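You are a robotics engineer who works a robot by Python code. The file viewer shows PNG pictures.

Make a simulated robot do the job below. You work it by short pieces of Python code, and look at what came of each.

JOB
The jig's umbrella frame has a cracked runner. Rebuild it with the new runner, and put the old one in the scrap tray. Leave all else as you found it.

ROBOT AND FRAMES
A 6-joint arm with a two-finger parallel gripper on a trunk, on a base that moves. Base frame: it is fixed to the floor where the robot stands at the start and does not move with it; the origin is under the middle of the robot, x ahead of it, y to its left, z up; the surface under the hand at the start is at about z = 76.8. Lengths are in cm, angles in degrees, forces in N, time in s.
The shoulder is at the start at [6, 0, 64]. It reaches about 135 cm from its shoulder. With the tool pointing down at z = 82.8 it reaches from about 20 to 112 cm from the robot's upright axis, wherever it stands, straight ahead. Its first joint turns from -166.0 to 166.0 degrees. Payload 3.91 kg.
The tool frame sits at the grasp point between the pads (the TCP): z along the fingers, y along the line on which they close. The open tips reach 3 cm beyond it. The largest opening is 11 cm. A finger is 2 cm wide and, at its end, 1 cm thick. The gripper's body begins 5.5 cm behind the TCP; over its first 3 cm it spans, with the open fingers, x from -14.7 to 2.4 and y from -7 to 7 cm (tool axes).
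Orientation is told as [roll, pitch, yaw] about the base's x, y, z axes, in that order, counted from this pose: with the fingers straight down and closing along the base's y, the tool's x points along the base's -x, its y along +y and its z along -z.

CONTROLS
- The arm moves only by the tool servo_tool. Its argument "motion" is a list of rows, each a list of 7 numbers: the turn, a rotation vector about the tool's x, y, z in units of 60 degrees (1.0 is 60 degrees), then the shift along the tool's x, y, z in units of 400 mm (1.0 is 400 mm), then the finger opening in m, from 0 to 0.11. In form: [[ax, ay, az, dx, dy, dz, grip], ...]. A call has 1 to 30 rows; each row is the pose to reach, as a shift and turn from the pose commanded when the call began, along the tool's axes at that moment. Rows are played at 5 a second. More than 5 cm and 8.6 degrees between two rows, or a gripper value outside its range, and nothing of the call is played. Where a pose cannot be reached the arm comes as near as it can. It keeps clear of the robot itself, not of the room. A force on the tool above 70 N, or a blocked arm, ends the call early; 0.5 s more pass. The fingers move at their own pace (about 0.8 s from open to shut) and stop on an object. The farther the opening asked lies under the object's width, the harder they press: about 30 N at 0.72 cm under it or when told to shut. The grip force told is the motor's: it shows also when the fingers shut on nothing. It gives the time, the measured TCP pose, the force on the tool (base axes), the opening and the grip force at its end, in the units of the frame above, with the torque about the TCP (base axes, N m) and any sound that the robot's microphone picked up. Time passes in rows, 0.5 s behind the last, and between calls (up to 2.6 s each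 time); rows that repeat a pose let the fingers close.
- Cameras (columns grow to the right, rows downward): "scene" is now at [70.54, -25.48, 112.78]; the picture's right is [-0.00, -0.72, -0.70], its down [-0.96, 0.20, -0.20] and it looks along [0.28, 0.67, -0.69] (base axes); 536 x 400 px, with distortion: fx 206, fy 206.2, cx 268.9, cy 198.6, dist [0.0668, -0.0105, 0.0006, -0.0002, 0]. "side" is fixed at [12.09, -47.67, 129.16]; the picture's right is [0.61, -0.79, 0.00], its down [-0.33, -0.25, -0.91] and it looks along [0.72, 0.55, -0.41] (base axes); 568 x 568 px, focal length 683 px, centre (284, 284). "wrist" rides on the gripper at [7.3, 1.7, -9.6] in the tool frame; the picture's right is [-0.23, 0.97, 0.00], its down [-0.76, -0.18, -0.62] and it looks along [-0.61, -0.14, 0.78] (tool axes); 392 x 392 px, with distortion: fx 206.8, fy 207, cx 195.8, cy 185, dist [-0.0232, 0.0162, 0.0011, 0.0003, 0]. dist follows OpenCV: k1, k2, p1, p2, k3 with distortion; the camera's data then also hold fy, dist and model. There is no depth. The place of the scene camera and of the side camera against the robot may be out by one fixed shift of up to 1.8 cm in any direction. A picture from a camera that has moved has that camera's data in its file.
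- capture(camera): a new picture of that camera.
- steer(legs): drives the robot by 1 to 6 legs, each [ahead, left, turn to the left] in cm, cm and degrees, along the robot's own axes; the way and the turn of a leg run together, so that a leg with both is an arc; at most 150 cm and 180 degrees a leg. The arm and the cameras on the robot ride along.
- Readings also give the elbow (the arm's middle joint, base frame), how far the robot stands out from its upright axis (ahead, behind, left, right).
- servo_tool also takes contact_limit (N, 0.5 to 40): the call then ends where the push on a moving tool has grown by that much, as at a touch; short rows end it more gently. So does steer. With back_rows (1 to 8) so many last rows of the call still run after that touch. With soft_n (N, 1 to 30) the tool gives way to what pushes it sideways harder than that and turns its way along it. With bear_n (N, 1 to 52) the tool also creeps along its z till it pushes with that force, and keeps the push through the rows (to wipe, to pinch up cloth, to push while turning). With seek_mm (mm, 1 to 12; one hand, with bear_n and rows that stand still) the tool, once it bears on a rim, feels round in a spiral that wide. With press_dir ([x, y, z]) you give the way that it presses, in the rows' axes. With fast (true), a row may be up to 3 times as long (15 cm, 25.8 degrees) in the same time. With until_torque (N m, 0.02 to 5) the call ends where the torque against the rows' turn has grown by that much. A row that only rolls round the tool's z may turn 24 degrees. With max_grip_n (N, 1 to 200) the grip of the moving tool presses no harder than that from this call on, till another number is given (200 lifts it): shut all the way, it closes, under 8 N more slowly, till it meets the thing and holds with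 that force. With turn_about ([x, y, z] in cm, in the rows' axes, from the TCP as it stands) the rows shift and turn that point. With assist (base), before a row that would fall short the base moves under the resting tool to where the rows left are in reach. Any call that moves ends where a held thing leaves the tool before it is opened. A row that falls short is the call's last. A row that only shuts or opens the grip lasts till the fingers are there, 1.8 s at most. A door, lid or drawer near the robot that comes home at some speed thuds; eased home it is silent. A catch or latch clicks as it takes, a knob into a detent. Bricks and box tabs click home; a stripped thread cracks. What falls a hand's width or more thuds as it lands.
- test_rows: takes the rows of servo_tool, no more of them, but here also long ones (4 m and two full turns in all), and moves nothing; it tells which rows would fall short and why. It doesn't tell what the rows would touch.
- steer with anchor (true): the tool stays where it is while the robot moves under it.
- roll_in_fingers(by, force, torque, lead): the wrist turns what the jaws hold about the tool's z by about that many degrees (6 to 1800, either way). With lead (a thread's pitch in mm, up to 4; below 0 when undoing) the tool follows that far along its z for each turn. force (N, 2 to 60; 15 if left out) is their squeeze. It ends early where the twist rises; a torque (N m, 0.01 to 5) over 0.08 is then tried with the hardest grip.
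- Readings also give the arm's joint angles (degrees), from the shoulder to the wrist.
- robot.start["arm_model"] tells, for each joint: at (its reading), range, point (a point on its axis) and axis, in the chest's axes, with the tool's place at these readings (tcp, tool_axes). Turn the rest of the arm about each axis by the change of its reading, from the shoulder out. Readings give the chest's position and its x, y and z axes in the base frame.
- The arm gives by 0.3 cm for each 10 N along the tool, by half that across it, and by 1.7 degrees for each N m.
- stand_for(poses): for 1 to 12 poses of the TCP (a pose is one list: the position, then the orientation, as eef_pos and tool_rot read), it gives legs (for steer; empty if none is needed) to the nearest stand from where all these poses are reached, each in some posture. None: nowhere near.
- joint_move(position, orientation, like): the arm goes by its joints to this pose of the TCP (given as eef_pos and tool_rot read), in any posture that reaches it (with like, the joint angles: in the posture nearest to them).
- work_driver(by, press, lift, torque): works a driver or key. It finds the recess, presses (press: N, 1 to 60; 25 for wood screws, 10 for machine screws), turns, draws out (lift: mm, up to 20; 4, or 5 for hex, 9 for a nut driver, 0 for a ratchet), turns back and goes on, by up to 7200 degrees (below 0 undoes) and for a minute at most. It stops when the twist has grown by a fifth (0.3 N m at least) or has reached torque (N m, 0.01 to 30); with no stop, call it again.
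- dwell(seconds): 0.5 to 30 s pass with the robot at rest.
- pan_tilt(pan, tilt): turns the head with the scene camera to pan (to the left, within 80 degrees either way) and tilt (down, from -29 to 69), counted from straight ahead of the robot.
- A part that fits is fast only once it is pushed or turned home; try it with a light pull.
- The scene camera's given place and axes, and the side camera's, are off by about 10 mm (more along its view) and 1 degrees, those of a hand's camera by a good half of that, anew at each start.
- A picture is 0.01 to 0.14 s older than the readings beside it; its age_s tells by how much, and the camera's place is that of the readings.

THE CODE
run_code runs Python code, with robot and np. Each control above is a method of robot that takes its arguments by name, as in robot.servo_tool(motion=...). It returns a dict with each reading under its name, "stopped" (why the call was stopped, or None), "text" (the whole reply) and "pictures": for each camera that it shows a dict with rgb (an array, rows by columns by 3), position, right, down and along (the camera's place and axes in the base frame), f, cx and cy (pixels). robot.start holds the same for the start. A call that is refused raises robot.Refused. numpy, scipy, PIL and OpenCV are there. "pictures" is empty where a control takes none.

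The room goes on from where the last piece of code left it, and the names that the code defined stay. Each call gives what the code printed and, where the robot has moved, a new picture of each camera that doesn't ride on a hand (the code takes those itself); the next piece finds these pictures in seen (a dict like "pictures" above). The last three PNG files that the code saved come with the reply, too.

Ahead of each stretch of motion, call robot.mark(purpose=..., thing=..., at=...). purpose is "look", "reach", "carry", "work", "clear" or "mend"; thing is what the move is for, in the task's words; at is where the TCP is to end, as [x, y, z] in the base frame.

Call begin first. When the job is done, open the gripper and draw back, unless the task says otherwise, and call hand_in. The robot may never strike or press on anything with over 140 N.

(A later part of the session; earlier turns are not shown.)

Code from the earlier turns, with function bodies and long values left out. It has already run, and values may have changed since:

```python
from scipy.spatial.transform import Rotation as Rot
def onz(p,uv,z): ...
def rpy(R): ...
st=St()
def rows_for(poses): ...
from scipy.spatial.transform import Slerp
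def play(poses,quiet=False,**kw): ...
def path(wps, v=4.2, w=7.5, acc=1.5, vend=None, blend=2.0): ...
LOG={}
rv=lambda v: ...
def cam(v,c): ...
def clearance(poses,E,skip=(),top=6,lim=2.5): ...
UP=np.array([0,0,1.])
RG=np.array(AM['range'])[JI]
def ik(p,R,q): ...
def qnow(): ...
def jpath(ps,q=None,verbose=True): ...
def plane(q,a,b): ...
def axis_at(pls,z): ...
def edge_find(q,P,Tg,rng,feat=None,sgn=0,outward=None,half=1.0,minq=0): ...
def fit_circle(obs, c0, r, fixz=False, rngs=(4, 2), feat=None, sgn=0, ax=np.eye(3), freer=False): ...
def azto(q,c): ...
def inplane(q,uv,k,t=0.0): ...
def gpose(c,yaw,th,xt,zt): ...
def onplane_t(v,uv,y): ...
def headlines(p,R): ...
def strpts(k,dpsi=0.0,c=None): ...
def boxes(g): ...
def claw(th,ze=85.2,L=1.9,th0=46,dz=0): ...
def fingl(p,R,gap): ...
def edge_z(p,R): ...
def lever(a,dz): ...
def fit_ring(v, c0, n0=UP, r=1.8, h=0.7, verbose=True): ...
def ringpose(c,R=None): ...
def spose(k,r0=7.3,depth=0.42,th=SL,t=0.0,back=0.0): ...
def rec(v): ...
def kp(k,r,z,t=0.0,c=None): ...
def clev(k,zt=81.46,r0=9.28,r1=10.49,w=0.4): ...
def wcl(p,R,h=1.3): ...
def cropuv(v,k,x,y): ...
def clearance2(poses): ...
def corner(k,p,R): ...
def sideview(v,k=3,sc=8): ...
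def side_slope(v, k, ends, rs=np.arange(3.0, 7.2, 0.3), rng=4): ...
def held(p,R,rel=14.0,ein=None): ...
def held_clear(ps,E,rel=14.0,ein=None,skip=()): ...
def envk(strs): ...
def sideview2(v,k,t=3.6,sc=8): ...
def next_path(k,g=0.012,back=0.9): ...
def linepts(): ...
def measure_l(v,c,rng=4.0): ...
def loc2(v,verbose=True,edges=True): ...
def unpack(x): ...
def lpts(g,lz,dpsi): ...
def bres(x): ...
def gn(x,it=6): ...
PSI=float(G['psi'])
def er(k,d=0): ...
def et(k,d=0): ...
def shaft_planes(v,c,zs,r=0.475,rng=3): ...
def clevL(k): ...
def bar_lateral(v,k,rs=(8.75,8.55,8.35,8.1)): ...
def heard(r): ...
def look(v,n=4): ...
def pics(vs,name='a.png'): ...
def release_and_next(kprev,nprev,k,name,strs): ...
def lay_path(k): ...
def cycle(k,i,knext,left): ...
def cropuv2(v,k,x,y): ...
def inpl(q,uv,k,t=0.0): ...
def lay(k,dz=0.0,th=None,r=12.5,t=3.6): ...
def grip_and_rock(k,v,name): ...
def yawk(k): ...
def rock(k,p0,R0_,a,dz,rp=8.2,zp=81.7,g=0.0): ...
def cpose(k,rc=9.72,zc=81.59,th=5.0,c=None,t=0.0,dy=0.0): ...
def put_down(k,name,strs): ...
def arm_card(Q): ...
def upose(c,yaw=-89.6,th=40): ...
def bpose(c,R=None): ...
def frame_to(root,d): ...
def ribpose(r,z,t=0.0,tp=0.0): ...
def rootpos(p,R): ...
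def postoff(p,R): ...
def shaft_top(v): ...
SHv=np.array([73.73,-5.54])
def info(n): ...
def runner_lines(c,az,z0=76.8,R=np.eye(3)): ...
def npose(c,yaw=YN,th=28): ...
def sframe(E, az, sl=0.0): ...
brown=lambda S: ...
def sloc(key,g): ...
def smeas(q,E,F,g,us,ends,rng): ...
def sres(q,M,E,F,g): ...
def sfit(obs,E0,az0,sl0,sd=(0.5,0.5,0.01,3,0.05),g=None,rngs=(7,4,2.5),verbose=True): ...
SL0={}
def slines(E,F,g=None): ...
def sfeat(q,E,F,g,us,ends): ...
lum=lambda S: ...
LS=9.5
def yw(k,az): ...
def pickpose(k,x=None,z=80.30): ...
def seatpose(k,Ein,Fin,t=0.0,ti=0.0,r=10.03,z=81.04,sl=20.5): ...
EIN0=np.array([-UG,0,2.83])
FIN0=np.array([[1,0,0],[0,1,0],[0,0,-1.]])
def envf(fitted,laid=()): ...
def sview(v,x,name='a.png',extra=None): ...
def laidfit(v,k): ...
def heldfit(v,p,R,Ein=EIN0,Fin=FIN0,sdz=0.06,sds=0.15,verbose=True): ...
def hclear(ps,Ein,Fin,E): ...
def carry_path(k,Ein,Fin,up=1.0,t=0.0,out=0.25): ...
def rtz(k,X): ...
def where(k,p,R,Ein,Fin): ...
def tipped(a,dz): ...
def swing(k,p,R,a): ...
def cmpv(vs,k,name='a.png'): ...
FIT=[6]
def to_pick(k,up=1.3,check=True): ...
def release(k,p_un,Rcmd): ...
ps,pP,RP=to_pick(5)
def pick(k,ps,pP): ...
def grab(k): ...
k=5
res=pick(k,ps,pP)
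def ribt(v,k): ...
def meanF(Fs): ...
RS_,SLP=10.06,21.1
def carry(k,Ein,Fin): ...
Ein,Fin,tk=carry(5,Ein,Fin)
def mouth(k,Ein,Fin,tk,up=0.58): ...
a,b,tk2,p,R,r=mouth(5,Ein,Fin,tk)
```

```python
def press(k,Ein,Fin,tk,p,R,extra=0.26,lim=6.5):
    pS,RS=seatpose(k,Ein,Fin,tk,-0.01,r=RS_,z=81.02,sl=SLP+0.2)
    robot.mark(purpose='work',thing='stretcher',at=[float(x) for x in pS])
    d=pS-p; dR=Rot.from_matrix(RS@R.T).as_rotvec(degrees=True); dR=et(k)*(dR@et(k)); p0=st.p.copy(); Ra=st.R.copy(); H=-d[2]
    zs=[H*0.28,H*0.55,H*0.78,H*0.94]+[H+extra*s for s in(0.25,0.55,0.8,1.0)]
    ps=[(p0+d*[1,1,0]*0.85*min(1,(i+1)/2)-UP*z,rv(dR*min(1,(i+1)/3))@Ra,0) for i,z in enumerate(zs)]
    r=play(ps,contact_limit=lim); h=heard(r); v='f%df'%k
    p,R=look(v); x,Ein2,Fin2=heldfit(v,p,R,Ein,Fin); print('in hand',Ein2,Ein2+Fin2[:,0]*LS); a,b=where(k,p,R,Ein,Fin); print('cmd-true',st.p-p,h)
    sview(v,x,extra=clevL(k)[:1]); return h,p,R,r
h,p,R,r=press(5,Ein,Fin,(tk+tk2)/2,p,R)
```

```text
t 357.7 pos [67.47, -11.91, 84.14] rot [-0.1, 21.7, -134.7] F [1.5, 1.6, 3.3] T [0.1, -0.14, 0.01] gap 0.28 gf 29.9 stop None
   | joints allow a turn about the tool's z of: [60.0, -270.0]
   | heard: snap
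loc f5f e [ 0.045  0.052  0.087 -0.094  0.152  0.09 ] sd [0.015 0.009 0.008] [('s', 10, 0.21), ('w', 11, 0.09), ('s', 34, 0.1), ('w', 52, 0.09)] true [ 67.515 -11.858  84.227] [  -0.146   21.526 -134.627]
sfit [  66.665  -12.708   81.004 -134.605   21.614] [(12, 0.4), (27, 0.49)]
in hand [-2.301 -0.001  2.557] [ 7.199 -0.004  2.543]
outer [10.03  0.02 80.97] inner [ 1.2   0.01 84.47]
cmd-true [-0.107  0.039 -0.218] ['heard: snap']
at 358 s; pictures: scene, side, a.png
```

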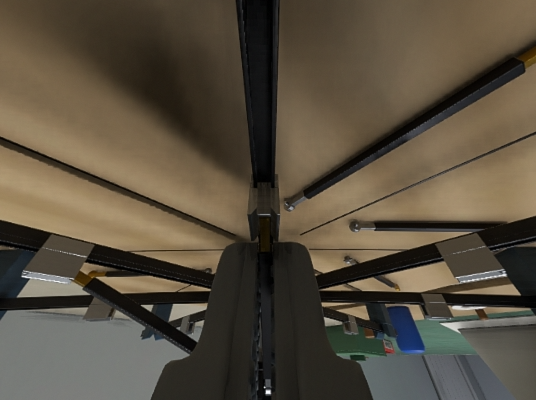

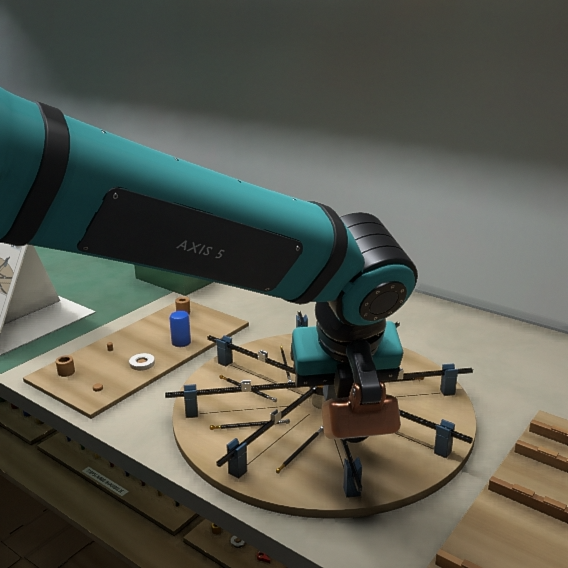

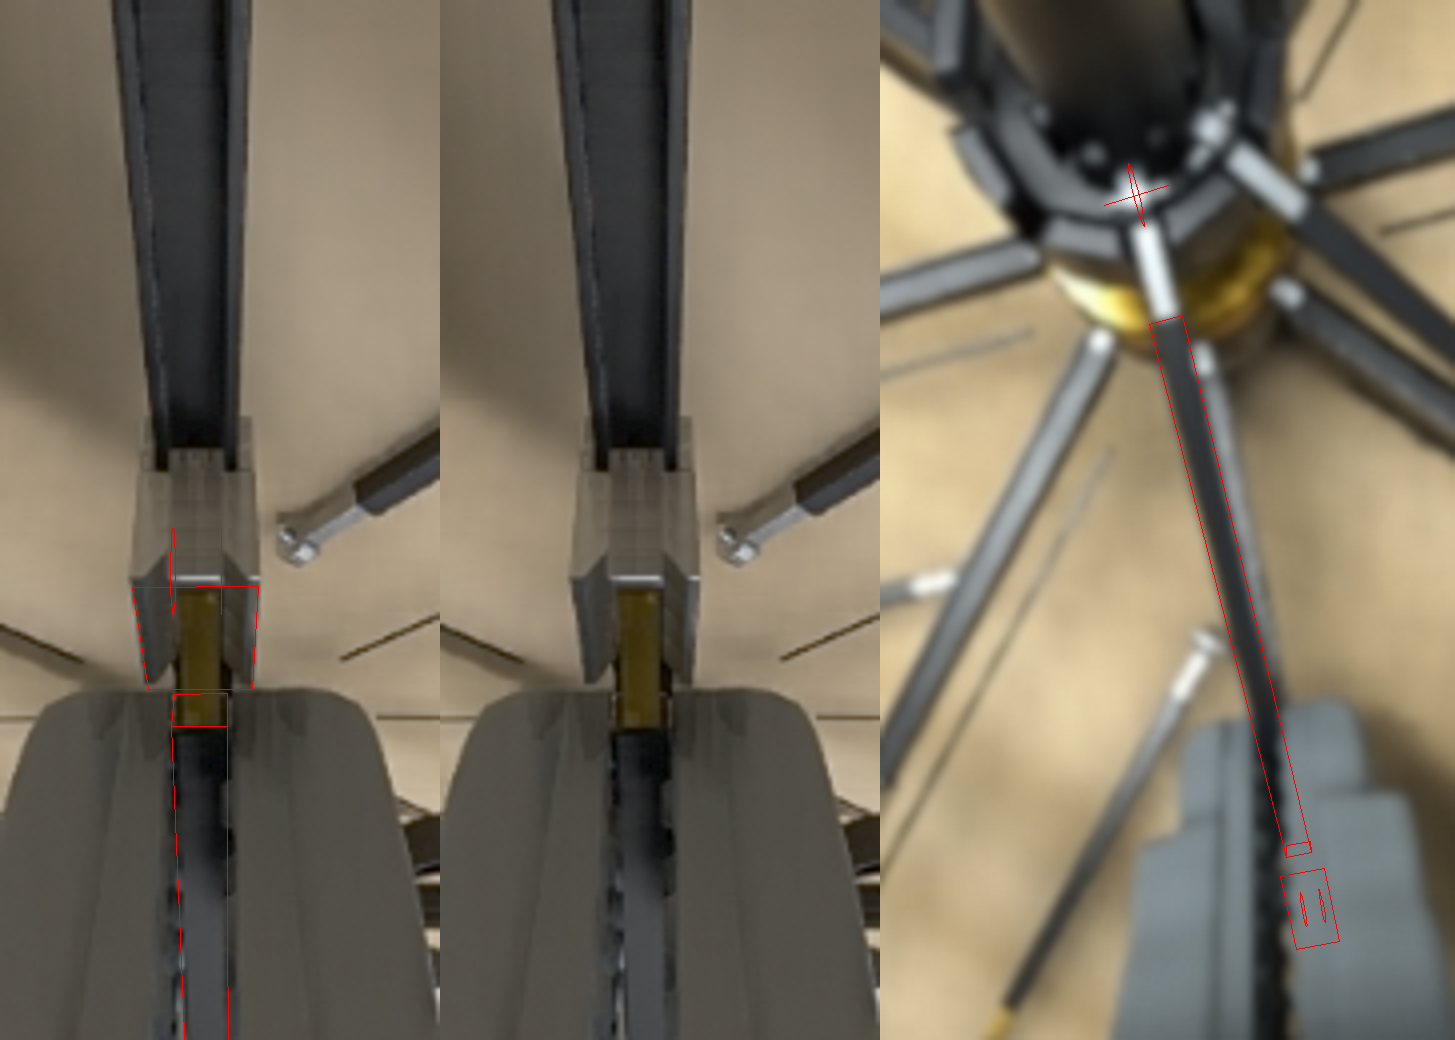

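```python
def pull(k,Ein,Fin,p,R):
    a,b=rtz(k,p+R@Ein),rtz(k,p+R@(Ein+Fin[:,0]*LS)); sl=np.degrees(np.arcsin((b[2]-a[2])/LS))
    slc=np.degrees(np.arcsin((st.R@Fin)[2,0]))
    Rcmd=rv(et(k)*(20.8-slc))@st.R; Et=p+R@Ein+UP*0.045+(st.p-p)*[.5,.5,0]; p_un=Et-Rcmd@Ein
    pa,Ra=swing(k,p_un,Rcmd,0.5); pb,Rb=swing(k,p_un,Rcmd,1.0)
    r=play([(p_un,Rcmd,0),(pa,Ra,0),(pb,Rb,0)],contact_limit=10); print(heard(r))
    p2,R2=look('f%di'%k); where(k,p2,R2,Ein,Fin); cmpv(['f%df'%k,'f%di'%k],k); return p_un,Rcmd
p_un,Rcmd=pull(5,Ein,Fin,p,R)
for th in(0,):
    pP,RP=pickpose(4); q=ik(pP,RP,qnow()); print(q)
    pS,RS=seatpose(4,EIN0,FIN0,sl=21.2); print(ik(pS,RS,q), ik(pS+UP*1,RS,q), RG[-1])
```

```text
t 358.8 pos [67.5, -11.8, 84.28] rot [0.0, 20.0, -134.6] F [-2.1, -0.4, 0.1] T [0.1, -0.04, -0.05] gap 0.28 gf 30.0 stop None
   | joints allow a turn about the tool's z of: [60.0, -280.0]
[]
loc f5i e [ 0.081 -0.03   0.138  0.059 -0.028  0.039] sd [0.015 0.011 0.008] [('s', 16, 0.45), ('w', 11, 0.08), ('s', 33, 0.09), ('w', 43, 0.09)] true [ 67.581 -11.83   84.418] [  -0.022   20.062 -134.568]
outer [10.05  0.05 81.19] inner [ 1.13  0.03 84.47]
[  9.491   1.559 117.207   0.08   61.219 167.617]
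[  6.397  -4.007 119.967   3.673  43.014 171.034] [  6.399  -4.369 119.216   3.6    44.125 171.134] [-172.  172.]
at 359 s; pictures: scene, side, a.png
```

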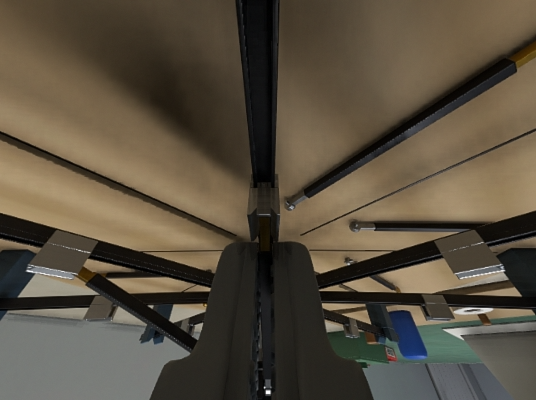

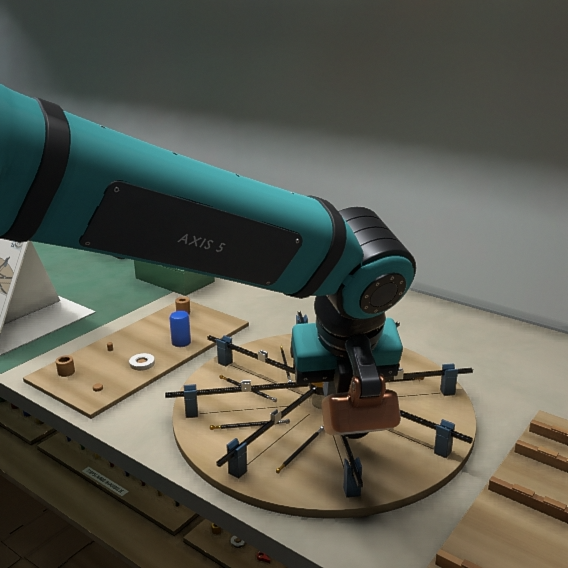

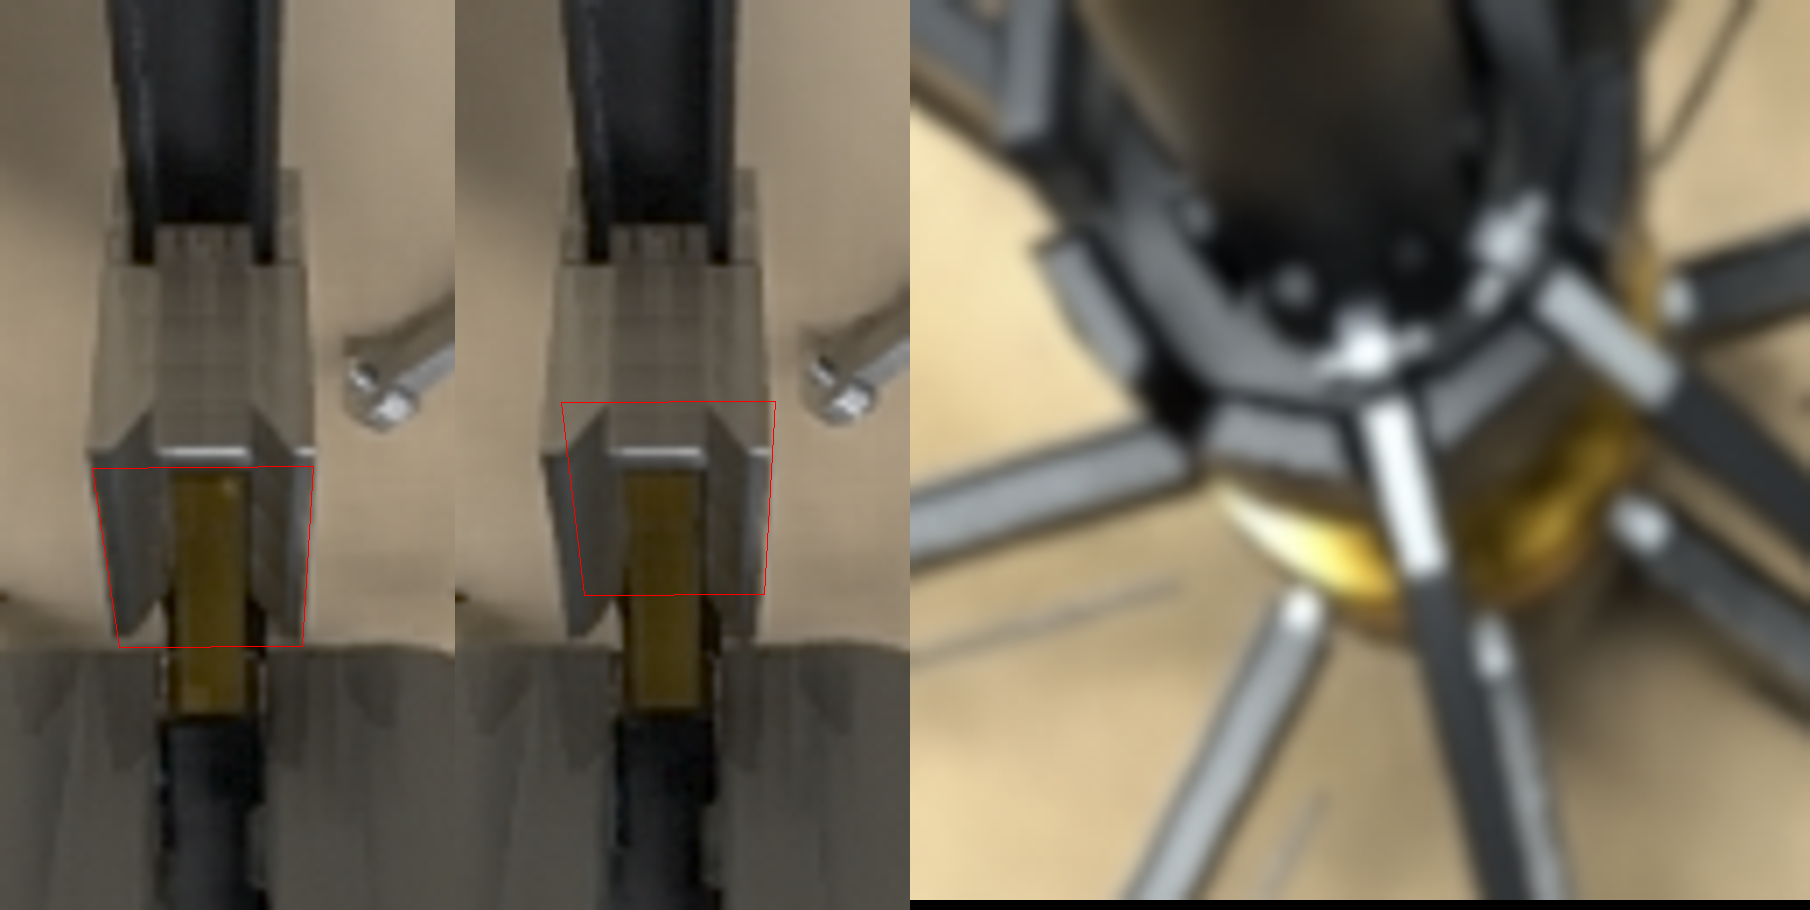

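```python
print([ (v,LOG[v]['q']) for v in('s4a','s4b','s4c','s4h')]); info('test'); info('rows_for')
pP,RP=pickpose(4)
for dy in(0,-0.4,-0.8):
    pS,RS=seatpose(4,np.array([-2.28,0,2.62]),FIN0,sl=20.6); RS=rv([0,0,dy])@RS
    Rmid=Slerp([0,1],Rot.from_matrix([st.R,RP]))(0.5).as_matrix()
    t=robot.test_rows(motion=rows_for([((st.p+pP)/2+UP*3,Rmid,0),(pP,RP,0),(pS+UP,RS,0),(pS,RS,0)])); print(dy,t['text'][:300])
```

```text
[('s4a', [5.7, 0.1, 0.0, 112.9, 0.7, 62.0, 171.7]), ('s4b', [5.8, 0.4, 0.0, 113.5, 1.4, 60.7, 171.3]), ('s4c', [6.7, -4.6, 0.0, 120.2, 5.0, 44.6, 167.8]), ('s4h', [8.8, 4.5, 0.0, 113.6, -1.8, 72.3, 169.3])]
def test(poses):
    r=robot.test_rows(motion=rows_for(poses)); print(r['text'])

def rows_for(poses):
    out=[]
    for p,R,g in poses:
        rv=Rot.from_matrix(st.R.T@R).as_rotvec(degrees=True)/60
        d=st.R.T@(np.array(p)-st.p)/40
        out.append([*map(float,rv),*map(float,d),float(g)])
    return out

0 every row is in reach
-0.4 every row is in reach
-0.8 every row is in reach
at 359 s; pictures: scene, side
```

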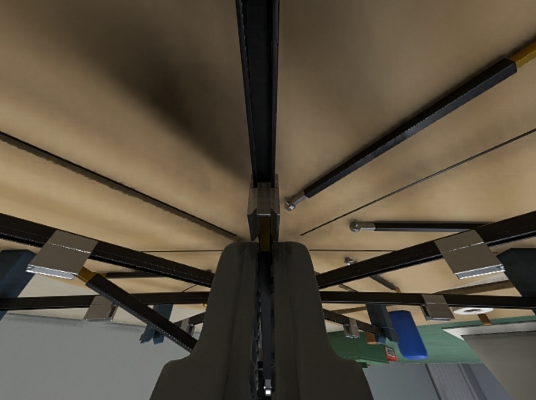

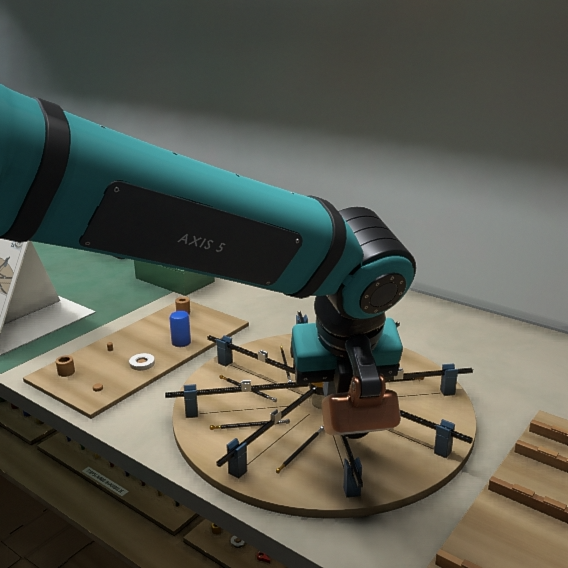

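```python
def pick(k,ps,pP):
    robot.mark(purpose='reach',thing='stretcher',at=[float(x) for x in pP])
    while ps:
        r=play(ps[:30],quiet=len(ps)>30); ps=ps[30:]
        if r['stopped']: return None
    p,R=look('f%da'%k); x=laidfit('f%da'%k,k); d=x-SL0[k]; off=p-st.p; print('moved',d.round(2),'off',off.round(2))
    if np.abs(d[:2]).max()>0.25 or abs(d[3])>1.5: sview('f%da'%k,x); return None
    SL0[k]=x; pP,RP=pickpose(k); tg=pP-off*np.array([0.75,0.75,0.6])+UP*0.02
    r=play(path([(tg+UP*0.6,RP,0.016),(tg,RP,0.016)],v=0.5,acc=0.4,vend=0.1,blend=0.3),contact_limit=3)
    p,R=look('f%db'%k); print('to target',(R.T@(p-pP)).round(2))
    if p[2]>80.44 or abs((R.T@(p-pP))[1])>0.3: sview('f%db'%k,x); return None
    return grab(k)
def seated(k):
    v='f%dj'%k; p,R=look(v); st.p,st.R=p.copy(),R.copy()
    x,Ms=sfit([(cam(v,'scene'),np.arange(1.5,8,0.5),'o'),(cam(v,'wrist'),np.arange(3,8.2,0.5),'i')],kp(k,10.05,81.02),45*k+PSI,20.6,sd=(.3,.3,.1,2,0.7),rngs=(4,3,2),verbose=False)
    F=sframe(0,*x[3:]); print('seated',k,rtz(k,x[:3]).round(2),rtz(k,x[:3]+F[:,0]*LS).round(2)); sview(v,x,'b.png',extra=clevL(k)[:1])
    if k not in FIT: FIT.append(k)
release(5,p_un,Rcmd); seated(5)
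ps,pP,RP=to_pick(4)
k=4; res=pick(k,ps,pP)
```

```text
[]
loc f5j e [-0.021 -0.011  0.062  0.008  0.012  0.017] sd [0.014 0.01  0.008] [('s', 10, 0.19), ('w', 11, 0.04), ('s', 28, 0.08), ('w', 46, 0.09)] true [ 67.529 -11.851  84.302] [  -0.015   20.597 -134.588]
seated 5 [10.04  0.05 81.01] [ 1.17  0.03 84.41]
clear: [((0.84, 0), ('f+', 's5')), ((0.92, 0), ('f+', 'clevis')), ((0.92, 0), ('f-', 's5')), ((0.95, 0), ('f-', 'clevis'))]
q end [  9.   1. 116.   0.  63. 168.] margin [147.  83.  31. 142.  50.   4.] maxstep [ 1.  1.  1.  5.  2. 10.] min|q5| 56.0
14
t 363.1 pos [61.6, -9.26, 81.54] rot [-0.1, 0.0, -177.2] F [0.3, -0.5, 0.3] T [0.03, 0.0, 0.01] gap 1.59 gf 0.1 stop None
   | joints allow a turn about the tool's z of: [0.0, -340.0]
loc f4a e [ 0.047  0.088 -0.037 -0.167 -0.046  0.025] sd [0.01  0.006 0.005] [('s', 3, 0.73), ('w', 23, 0.25), ('s', 19, 0.06), ('w', 34, 0.16)] true [61.647 -9.172 81.503] [   0.069    0.038 -177.174]
sfit [ 59.429  -9.305  77.469 182.952   0.   ] [(38, 0.09), (23, 0.55)]
moved [ 0.03 -0.   -0.01  0.1   0.03] off [ 0.    0.02 -0.1 ]
t 364.8 pos [61.66, -9.14, 80.31] rot [-0.1, 0.0, -177.2] F [-0.3, 0.4, -0.1] T [-0.03, 0.02, 0.0] gap 1.59 gf 0.0 stop None
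   | joints allow a turn about the tool's z of: [0.0, -340.0]
loc f4b e [ 0.03  -0.03   0.044 -0.146 -0.014  0.104] sd [0.012 0.008 0.005] [('w', 17, 0.11), ('s', 9, 0.14), ('w', 34, 0.08)] true [61.69  -9.17  80.354] [   0.046    0.007 -177.096]
to target [ 0.02 -0.02 -0.05]
t 365.3 pos [61.79, -9.17, 80.31] rot [-0.1, 0.0, -177.2] F [0.4, 0.4, 0.7] T [0.02, -0.05, -0.02] gap 0.29 gf 30.2 stop None
   | mean force: [0.21, -0.17, 0.18]
   | joints allow a turn about the tool's z of: [0.0, -340.0]
loc f4c e [-0.117  0.028 -0.013 -0.14   0.017  0.108] sd [0.011 0.006 0.005] [('w', 17, 0.1), ('s', 17, 0.06), ('w', 38, 0.1)] true [61.673 -9.142 80.297] [   0.039   -0.024 -177.092]
sfit [  59.441   -9.254   77.476 -177.156    0.022] [(14, 0.11), (26, 0.63)]
in hand [-2.234 -0.003  2.822] [7.266 0.008 2.814]
at 365 s; pictures: scene, side, b.png, a.png
```

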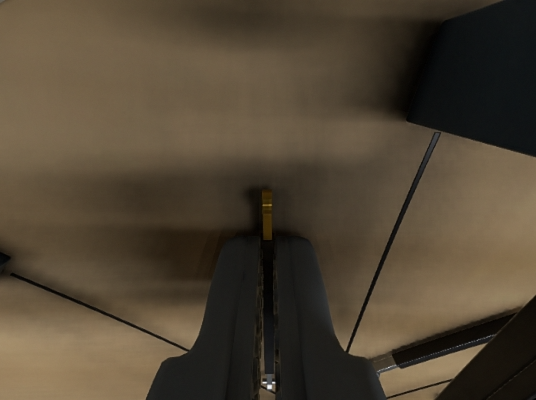

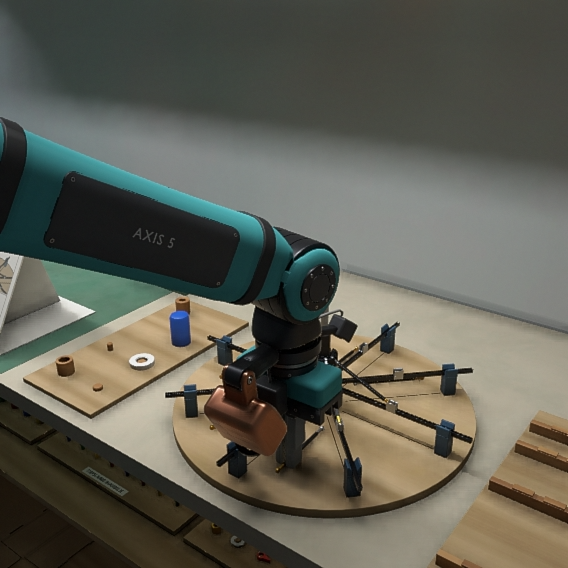

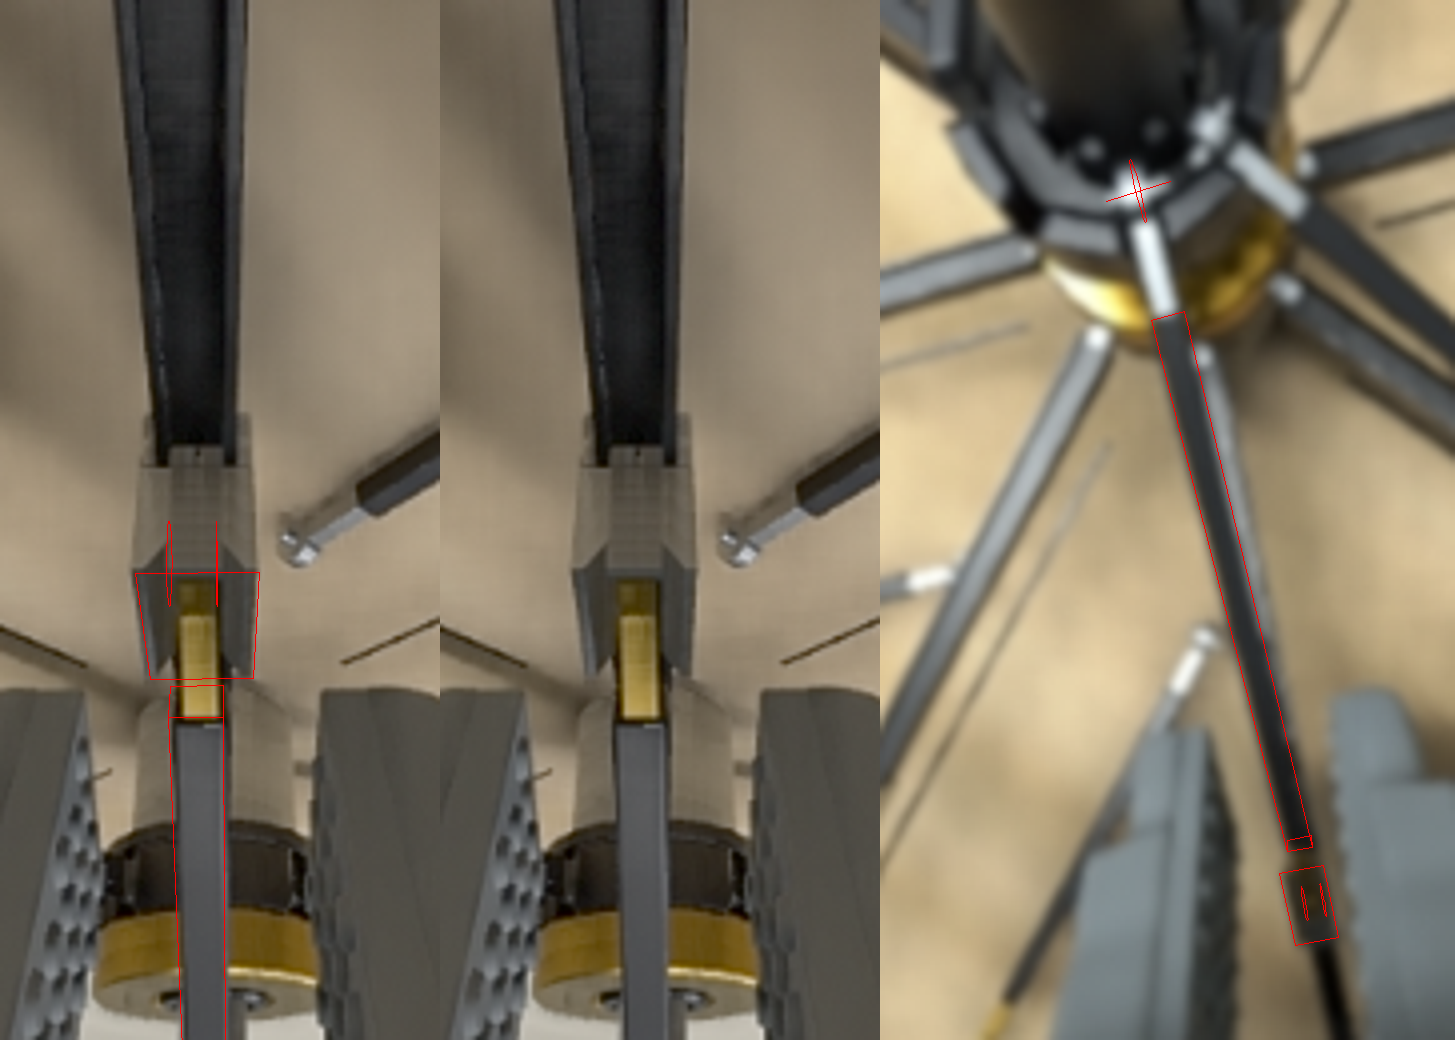

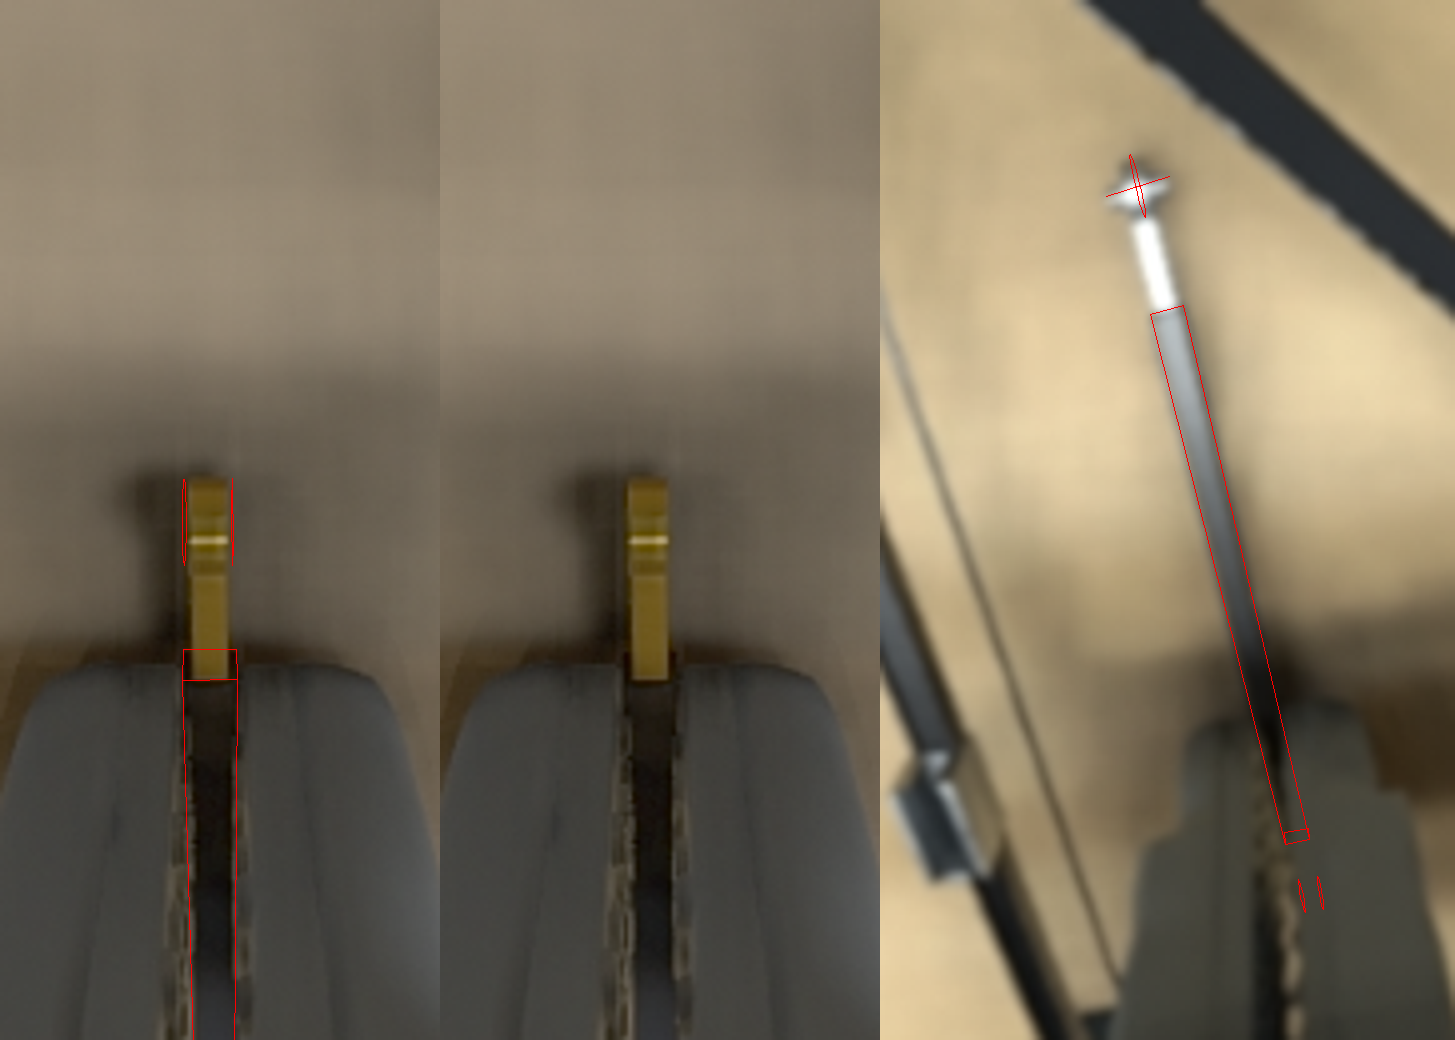

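```python
def to_mouth(k,res):
    out=carry(k,*res)
    if out is None: return None
    Ein,Fin,tk=out
    a=rtz(k,st.p+st.R@Ein)
    if abs(a[1])>0.4 or abs(a[0]-10.3)>0.35 or abs(a[2]-82)>0.3 or abs(tk)>0.15: print('check'); return None
    a,b,tk2,p,R,r=mouth(k,Ein,Fin,tk)
    return Ein,Fin,(tk+tk2)/2,p,R,a,b,r
M_=to_mouth(4,res)
```

```text
held: [((0.46, 35), 'clevis'), ((0.7, 35), 'shaft'), ((0.73, 9), 'ribs'), ((0.84, 16), 's5')] of 36
clear: [((0.99, 35), ('f+', 'clevis')), ((0.99, 35), ('f-', 'clevis')), ((1.36, 2), ('F-', 'ribs'))]
q end [  6.  -5. 119.   4.  44. 171.] margin [155.  78.  28. 160.  52.   1.] maxstep [1. 2. 1. 1. 4. 1.] min|q5| 44.0
t 368.1 pos [64.55, -5.76, 85.57] rot [-0.1, 21.1, -179.6] F [0.4, -0.7, 0.9] T [0.0, 0.0, -0.02] gap 0.29 gf 30.2 stop None
   | joints allow a turn about the tool's z of: [0.0, -340.0]
loc f4d e [-0.063  0.133 -0.035 -0.135 -0.031  0.059] sd [0.01  0.011 0.006] [('s', 16, 0.11), ('w', 37, 0.18), ('s', 37, 0.05), ('w', 19, 0.28)] true [64.487 -5.627 85.535] [   0.045   21.13  -179.489]
sfit [  63.385   -5.613   82.097 -179.649   21.185] [(14, 0.58), (27, 0.37)]
in hand [-2.268 -0.026  2.809] [ 7.232 -0.001  2.8  ]
outer [10.33  0.02 82.1 ] inner [ 1.47  0.01 85.53]
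rib (0.011368045531374958, 0.24796900405116468, 6)
t 369.5 pos [64.92, -5.62, 85.07] rot [-0.1, 21.1, -179.6] F [0.0, 1.0, -0.1] T [0.0, -0.03, -0.01] gap 0.29 gf 30.2 stop None
   | joints allow a turn about the tool's z of: [0.0, -340.0]
loc f4e e [-0.103  0.013  0.044 -0.119  0.03   0.059] sd [0.01  0.011 0.006] [('s', 21, 0.1), ('w', 31, 0.17), ('s', 34, 0.06), ('w', 15, 0.11)] true [64.817 -5.607 85.114] [   0.027   21.07  -179.495]
sfit [  63.714   -5.607   81.678 -179.502   21.12 ] [(14, 0.54), (27, 0.4)]
in hand [-2.264 -0.012  2.809] [ 7.236 -0.011  2.801]
outer [10.    0.   81.68] inner [ 1.14 -0.   85.1 ]
rib (0.012362353140640027, 0.2488113053352476, 6)
at 369 s; pictures: scene, side, a.png
```

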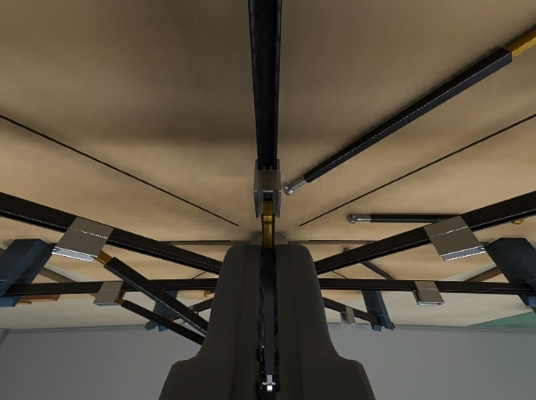

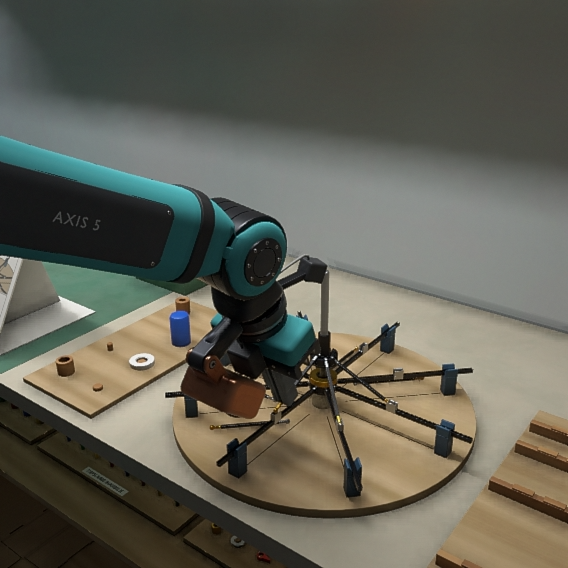

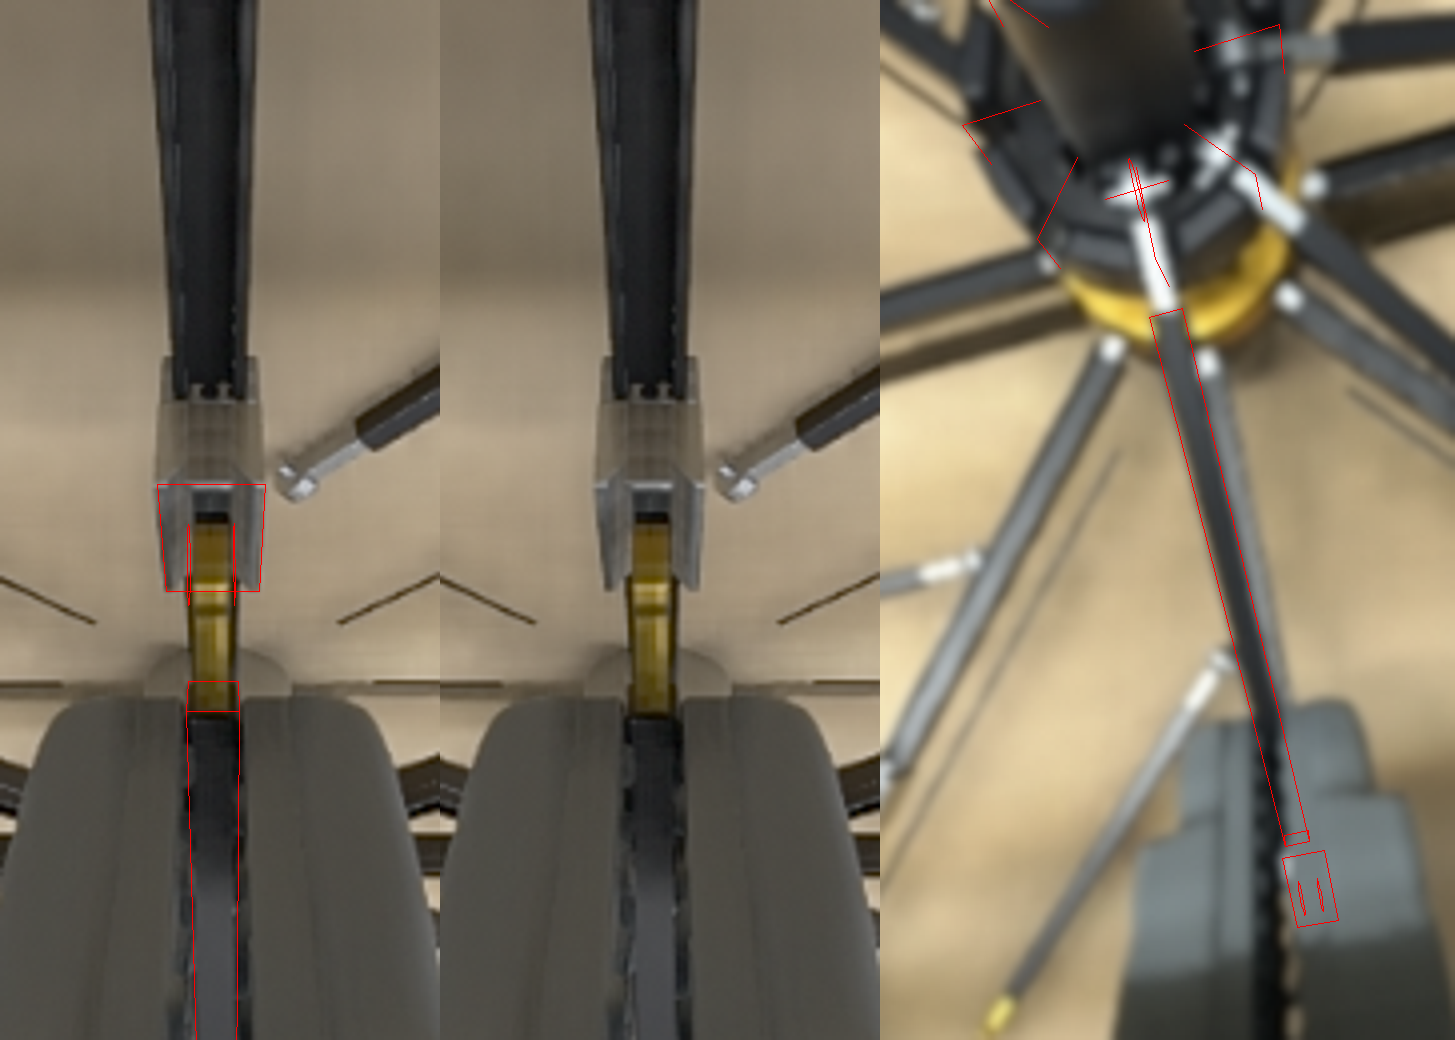

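```python
def home(k,M_):
    Ein,Fin,tk,p,R,a,b,r=M_
    h,p,R,r=press(k,Ein,Fin,tk,p,R)
    if h==['heard: snap']: return pull(k,Ein,Fin,p,R)
U_=home(4,M_)
```

```text
t 371.6 pos [64.8, -5.65, 84.34] rot [-0.1, 21.1, -179.7] F [1.1, 0.9, 1.2] T [0.0, 0.04, -0.02] gap 0.29 gf 30.1 stop stopped in row 8: the force on the tool changed by as much as was asked; the commanded pose now lies on the row's line, as far along as the tool got
   | joints allow a turn about the tool's z of: [0.0, -340.0]
   | heard: snap
   | stopped in row 8: the force on the tool changed by as much as was asked; the commanded pose now lies on the row's line, as far along as the tool got
loc f4f e [-0.018 -0.003  0.081 -0.078 -0.002  0.082] sd [0.01  0.012 0.006] [('s', 11, 0.13), ('w', 28, 0.21), ('s', 34, 0.07), ('w', 23, 0.13)] true [64.782 -5.653 84.421] [  -0.017   21.102 -179.588]
sfit [  63.684   -5.669   80.985 -179.432   21.142] [(11, 0.58), (26, 0.39)]
in hand [-2.261  0.009  2.811] [ 7.239 -0.015  2.804]
outer [10.03  0.04 80.98] inner [ 1.17  0.05 84.41]
cmd-true [ 0.018  0.003 -0.081] ['heard: snap']
t 372.5 pos [64.84, -5.67, 84.64] rot [-0.1, 20.1, -179.6] F [-0.2, 0.7, -0.3] T [0.01, -0.02, -0.03] gap 0.29 gf 30.1 stop None
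   | joints allow a turn about the tool's z of: [0.0, -340.0]
[]
loc f4i e [-0.043  0.016  0.008 -0.026 -0.088 -0.027] sd [0.01  0.011 0.006] [('s', 18, 0.16), ('w', 29, 0.17), ('s', 34, 0.06), ('w', 19, 0.08)] true [64.797 -5.654 84.648] [  -0.071   20.188 -179.617]
outer [10.07  0.04 81.23] inner [ 1.16  0.05 84.51]
at 373 s; pictures: scene, side, a.png
```

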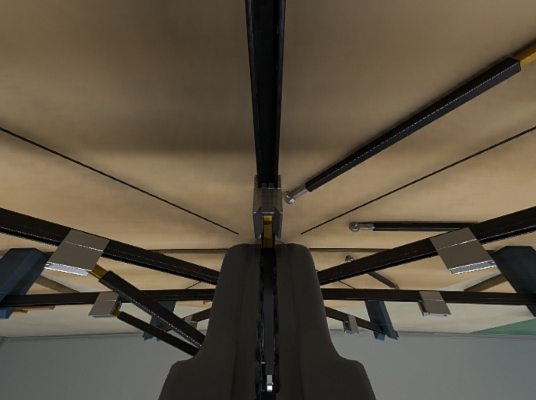

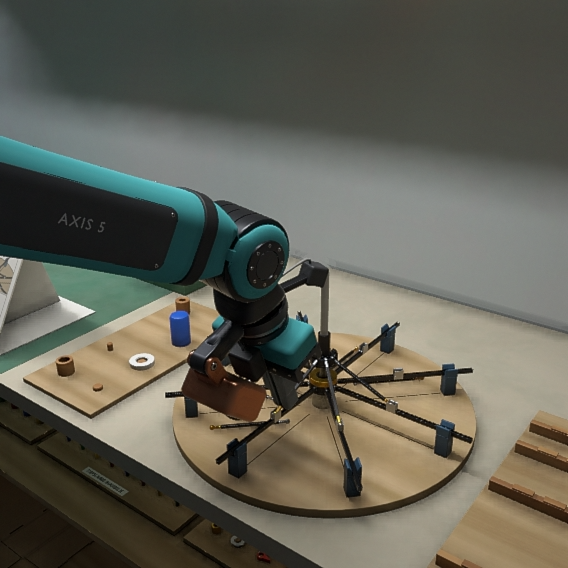

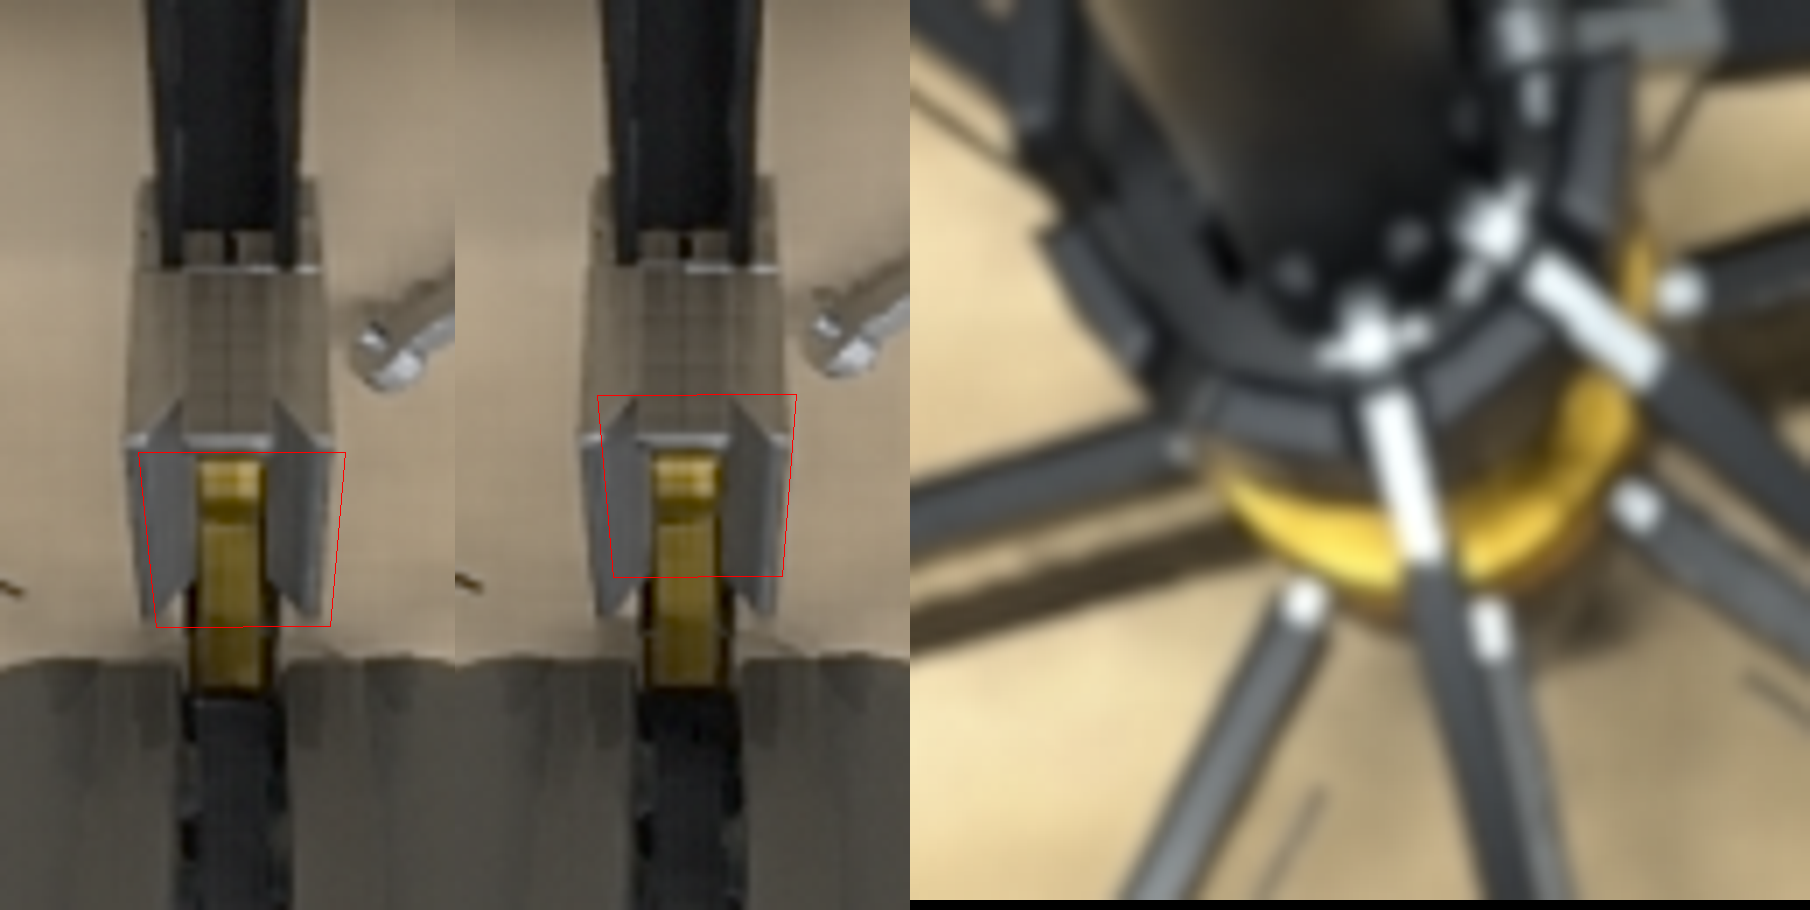

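```python
release(4,*U_); seated(4)
ps,pP,RP=to_pick(7)
print(np.array([np.r_[rtz(7,p),rpy(R)] for p,R,g in ps]).round(1))
```

```text
[]
loc f4j e [ 0.02  -0.011 -0.081  0.003  0.012 -0.122] sd [0.01  0.011 0.006] [('s', 14, 0.24), ('w', 28, 0.14), ('s', 34, 0.05), ('w', 19, 0.09)] true [64.83  -5.591 84.559] [  -0.103   20.388 -179.623]
seated 4 [10.08  0.02 81.01] [ 1.19  0.02 84.35]
clear: [((1.05, 0), ('f-', 's4')), ((1.12, 0), ('f+', 's4')), ((1.12, 87), ('F-', 'ribs')), ((1.14, 0), ('f-', 'clevis'))]
q end [ 9. 23. 88.  0. 70. 36.] margin [146.  79.  27. 150.  40.   1.] maxstep [ 2.  2.  2.  3.  3. 11.] min|q5| 44.0
26
[[  -6.4   -6.4   85.    -0.1   20.4 -179.6]
 [  -6.5   -6.8   85.8   -0.1   20.2 -178.6]
 [  -5.8   -7.7   85.9    0.1   19.5 -173.3]
 [  -4.8   -8.8   86.1    0.2   18.4 -166.3]
 [  -3.8  -10.    86.2    0.2   17.3 -159.2]
 [  -2.7  -11.    86.4    0.    16.2 -152. ]
 [  -1.2  -11.1   86.4    0.2   15.1 -144.8]
 [   0.4  -11.1   86.4    0.2   14.  -137.6]
 [   2.   -11.1   86.4    0.1   13.  -130.5]
 [   3.5  -10.8   86.4    0.1   11.9 -123.3]
 [   4.9  -10.    86.4    0.2   10.8 -116.1]
 [   6.3   -9.2   86.4    0.2    9.7 -108.9]
 [   7.6   -8.4   86.4    0.1    8.6 -101.8]
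 [   8.8   -7.3   86.4    0.1    7.5  -94.6]
 [   9.7   -5.9   86.4    0.2    6.4  -87.4]
 [  10.7   -4.6   86.4    0.2    5.4  -80.2]
 [  11.6   -3.1   86.4    0.     4.3  -73.2]
 [  12.    -1.1   86.1    0.1    3.3  -66.7]
 [  12.2    1.1   85.8    0.1    2.4  -61. ]
 [  12.3    2.8   85.5    0.     1.7  -56. ]
 [  12.4    3.5   84.7    0.     1.   -51.8]
 [  12.4    3.6   83.8    0.     0.5  -48.3]
 [  12.4    3.6   83.     0.     0.1  -45.5]
 [  12.4    3.6   82.3    0.     0.   -44.9]
 [  12.4    3.6   81.8    0.     0.   -44.9]
 [  12.4    3.6   81.6    0.     0.   -44.9]]
at 374 s; pictures: scene, side, b.png
```

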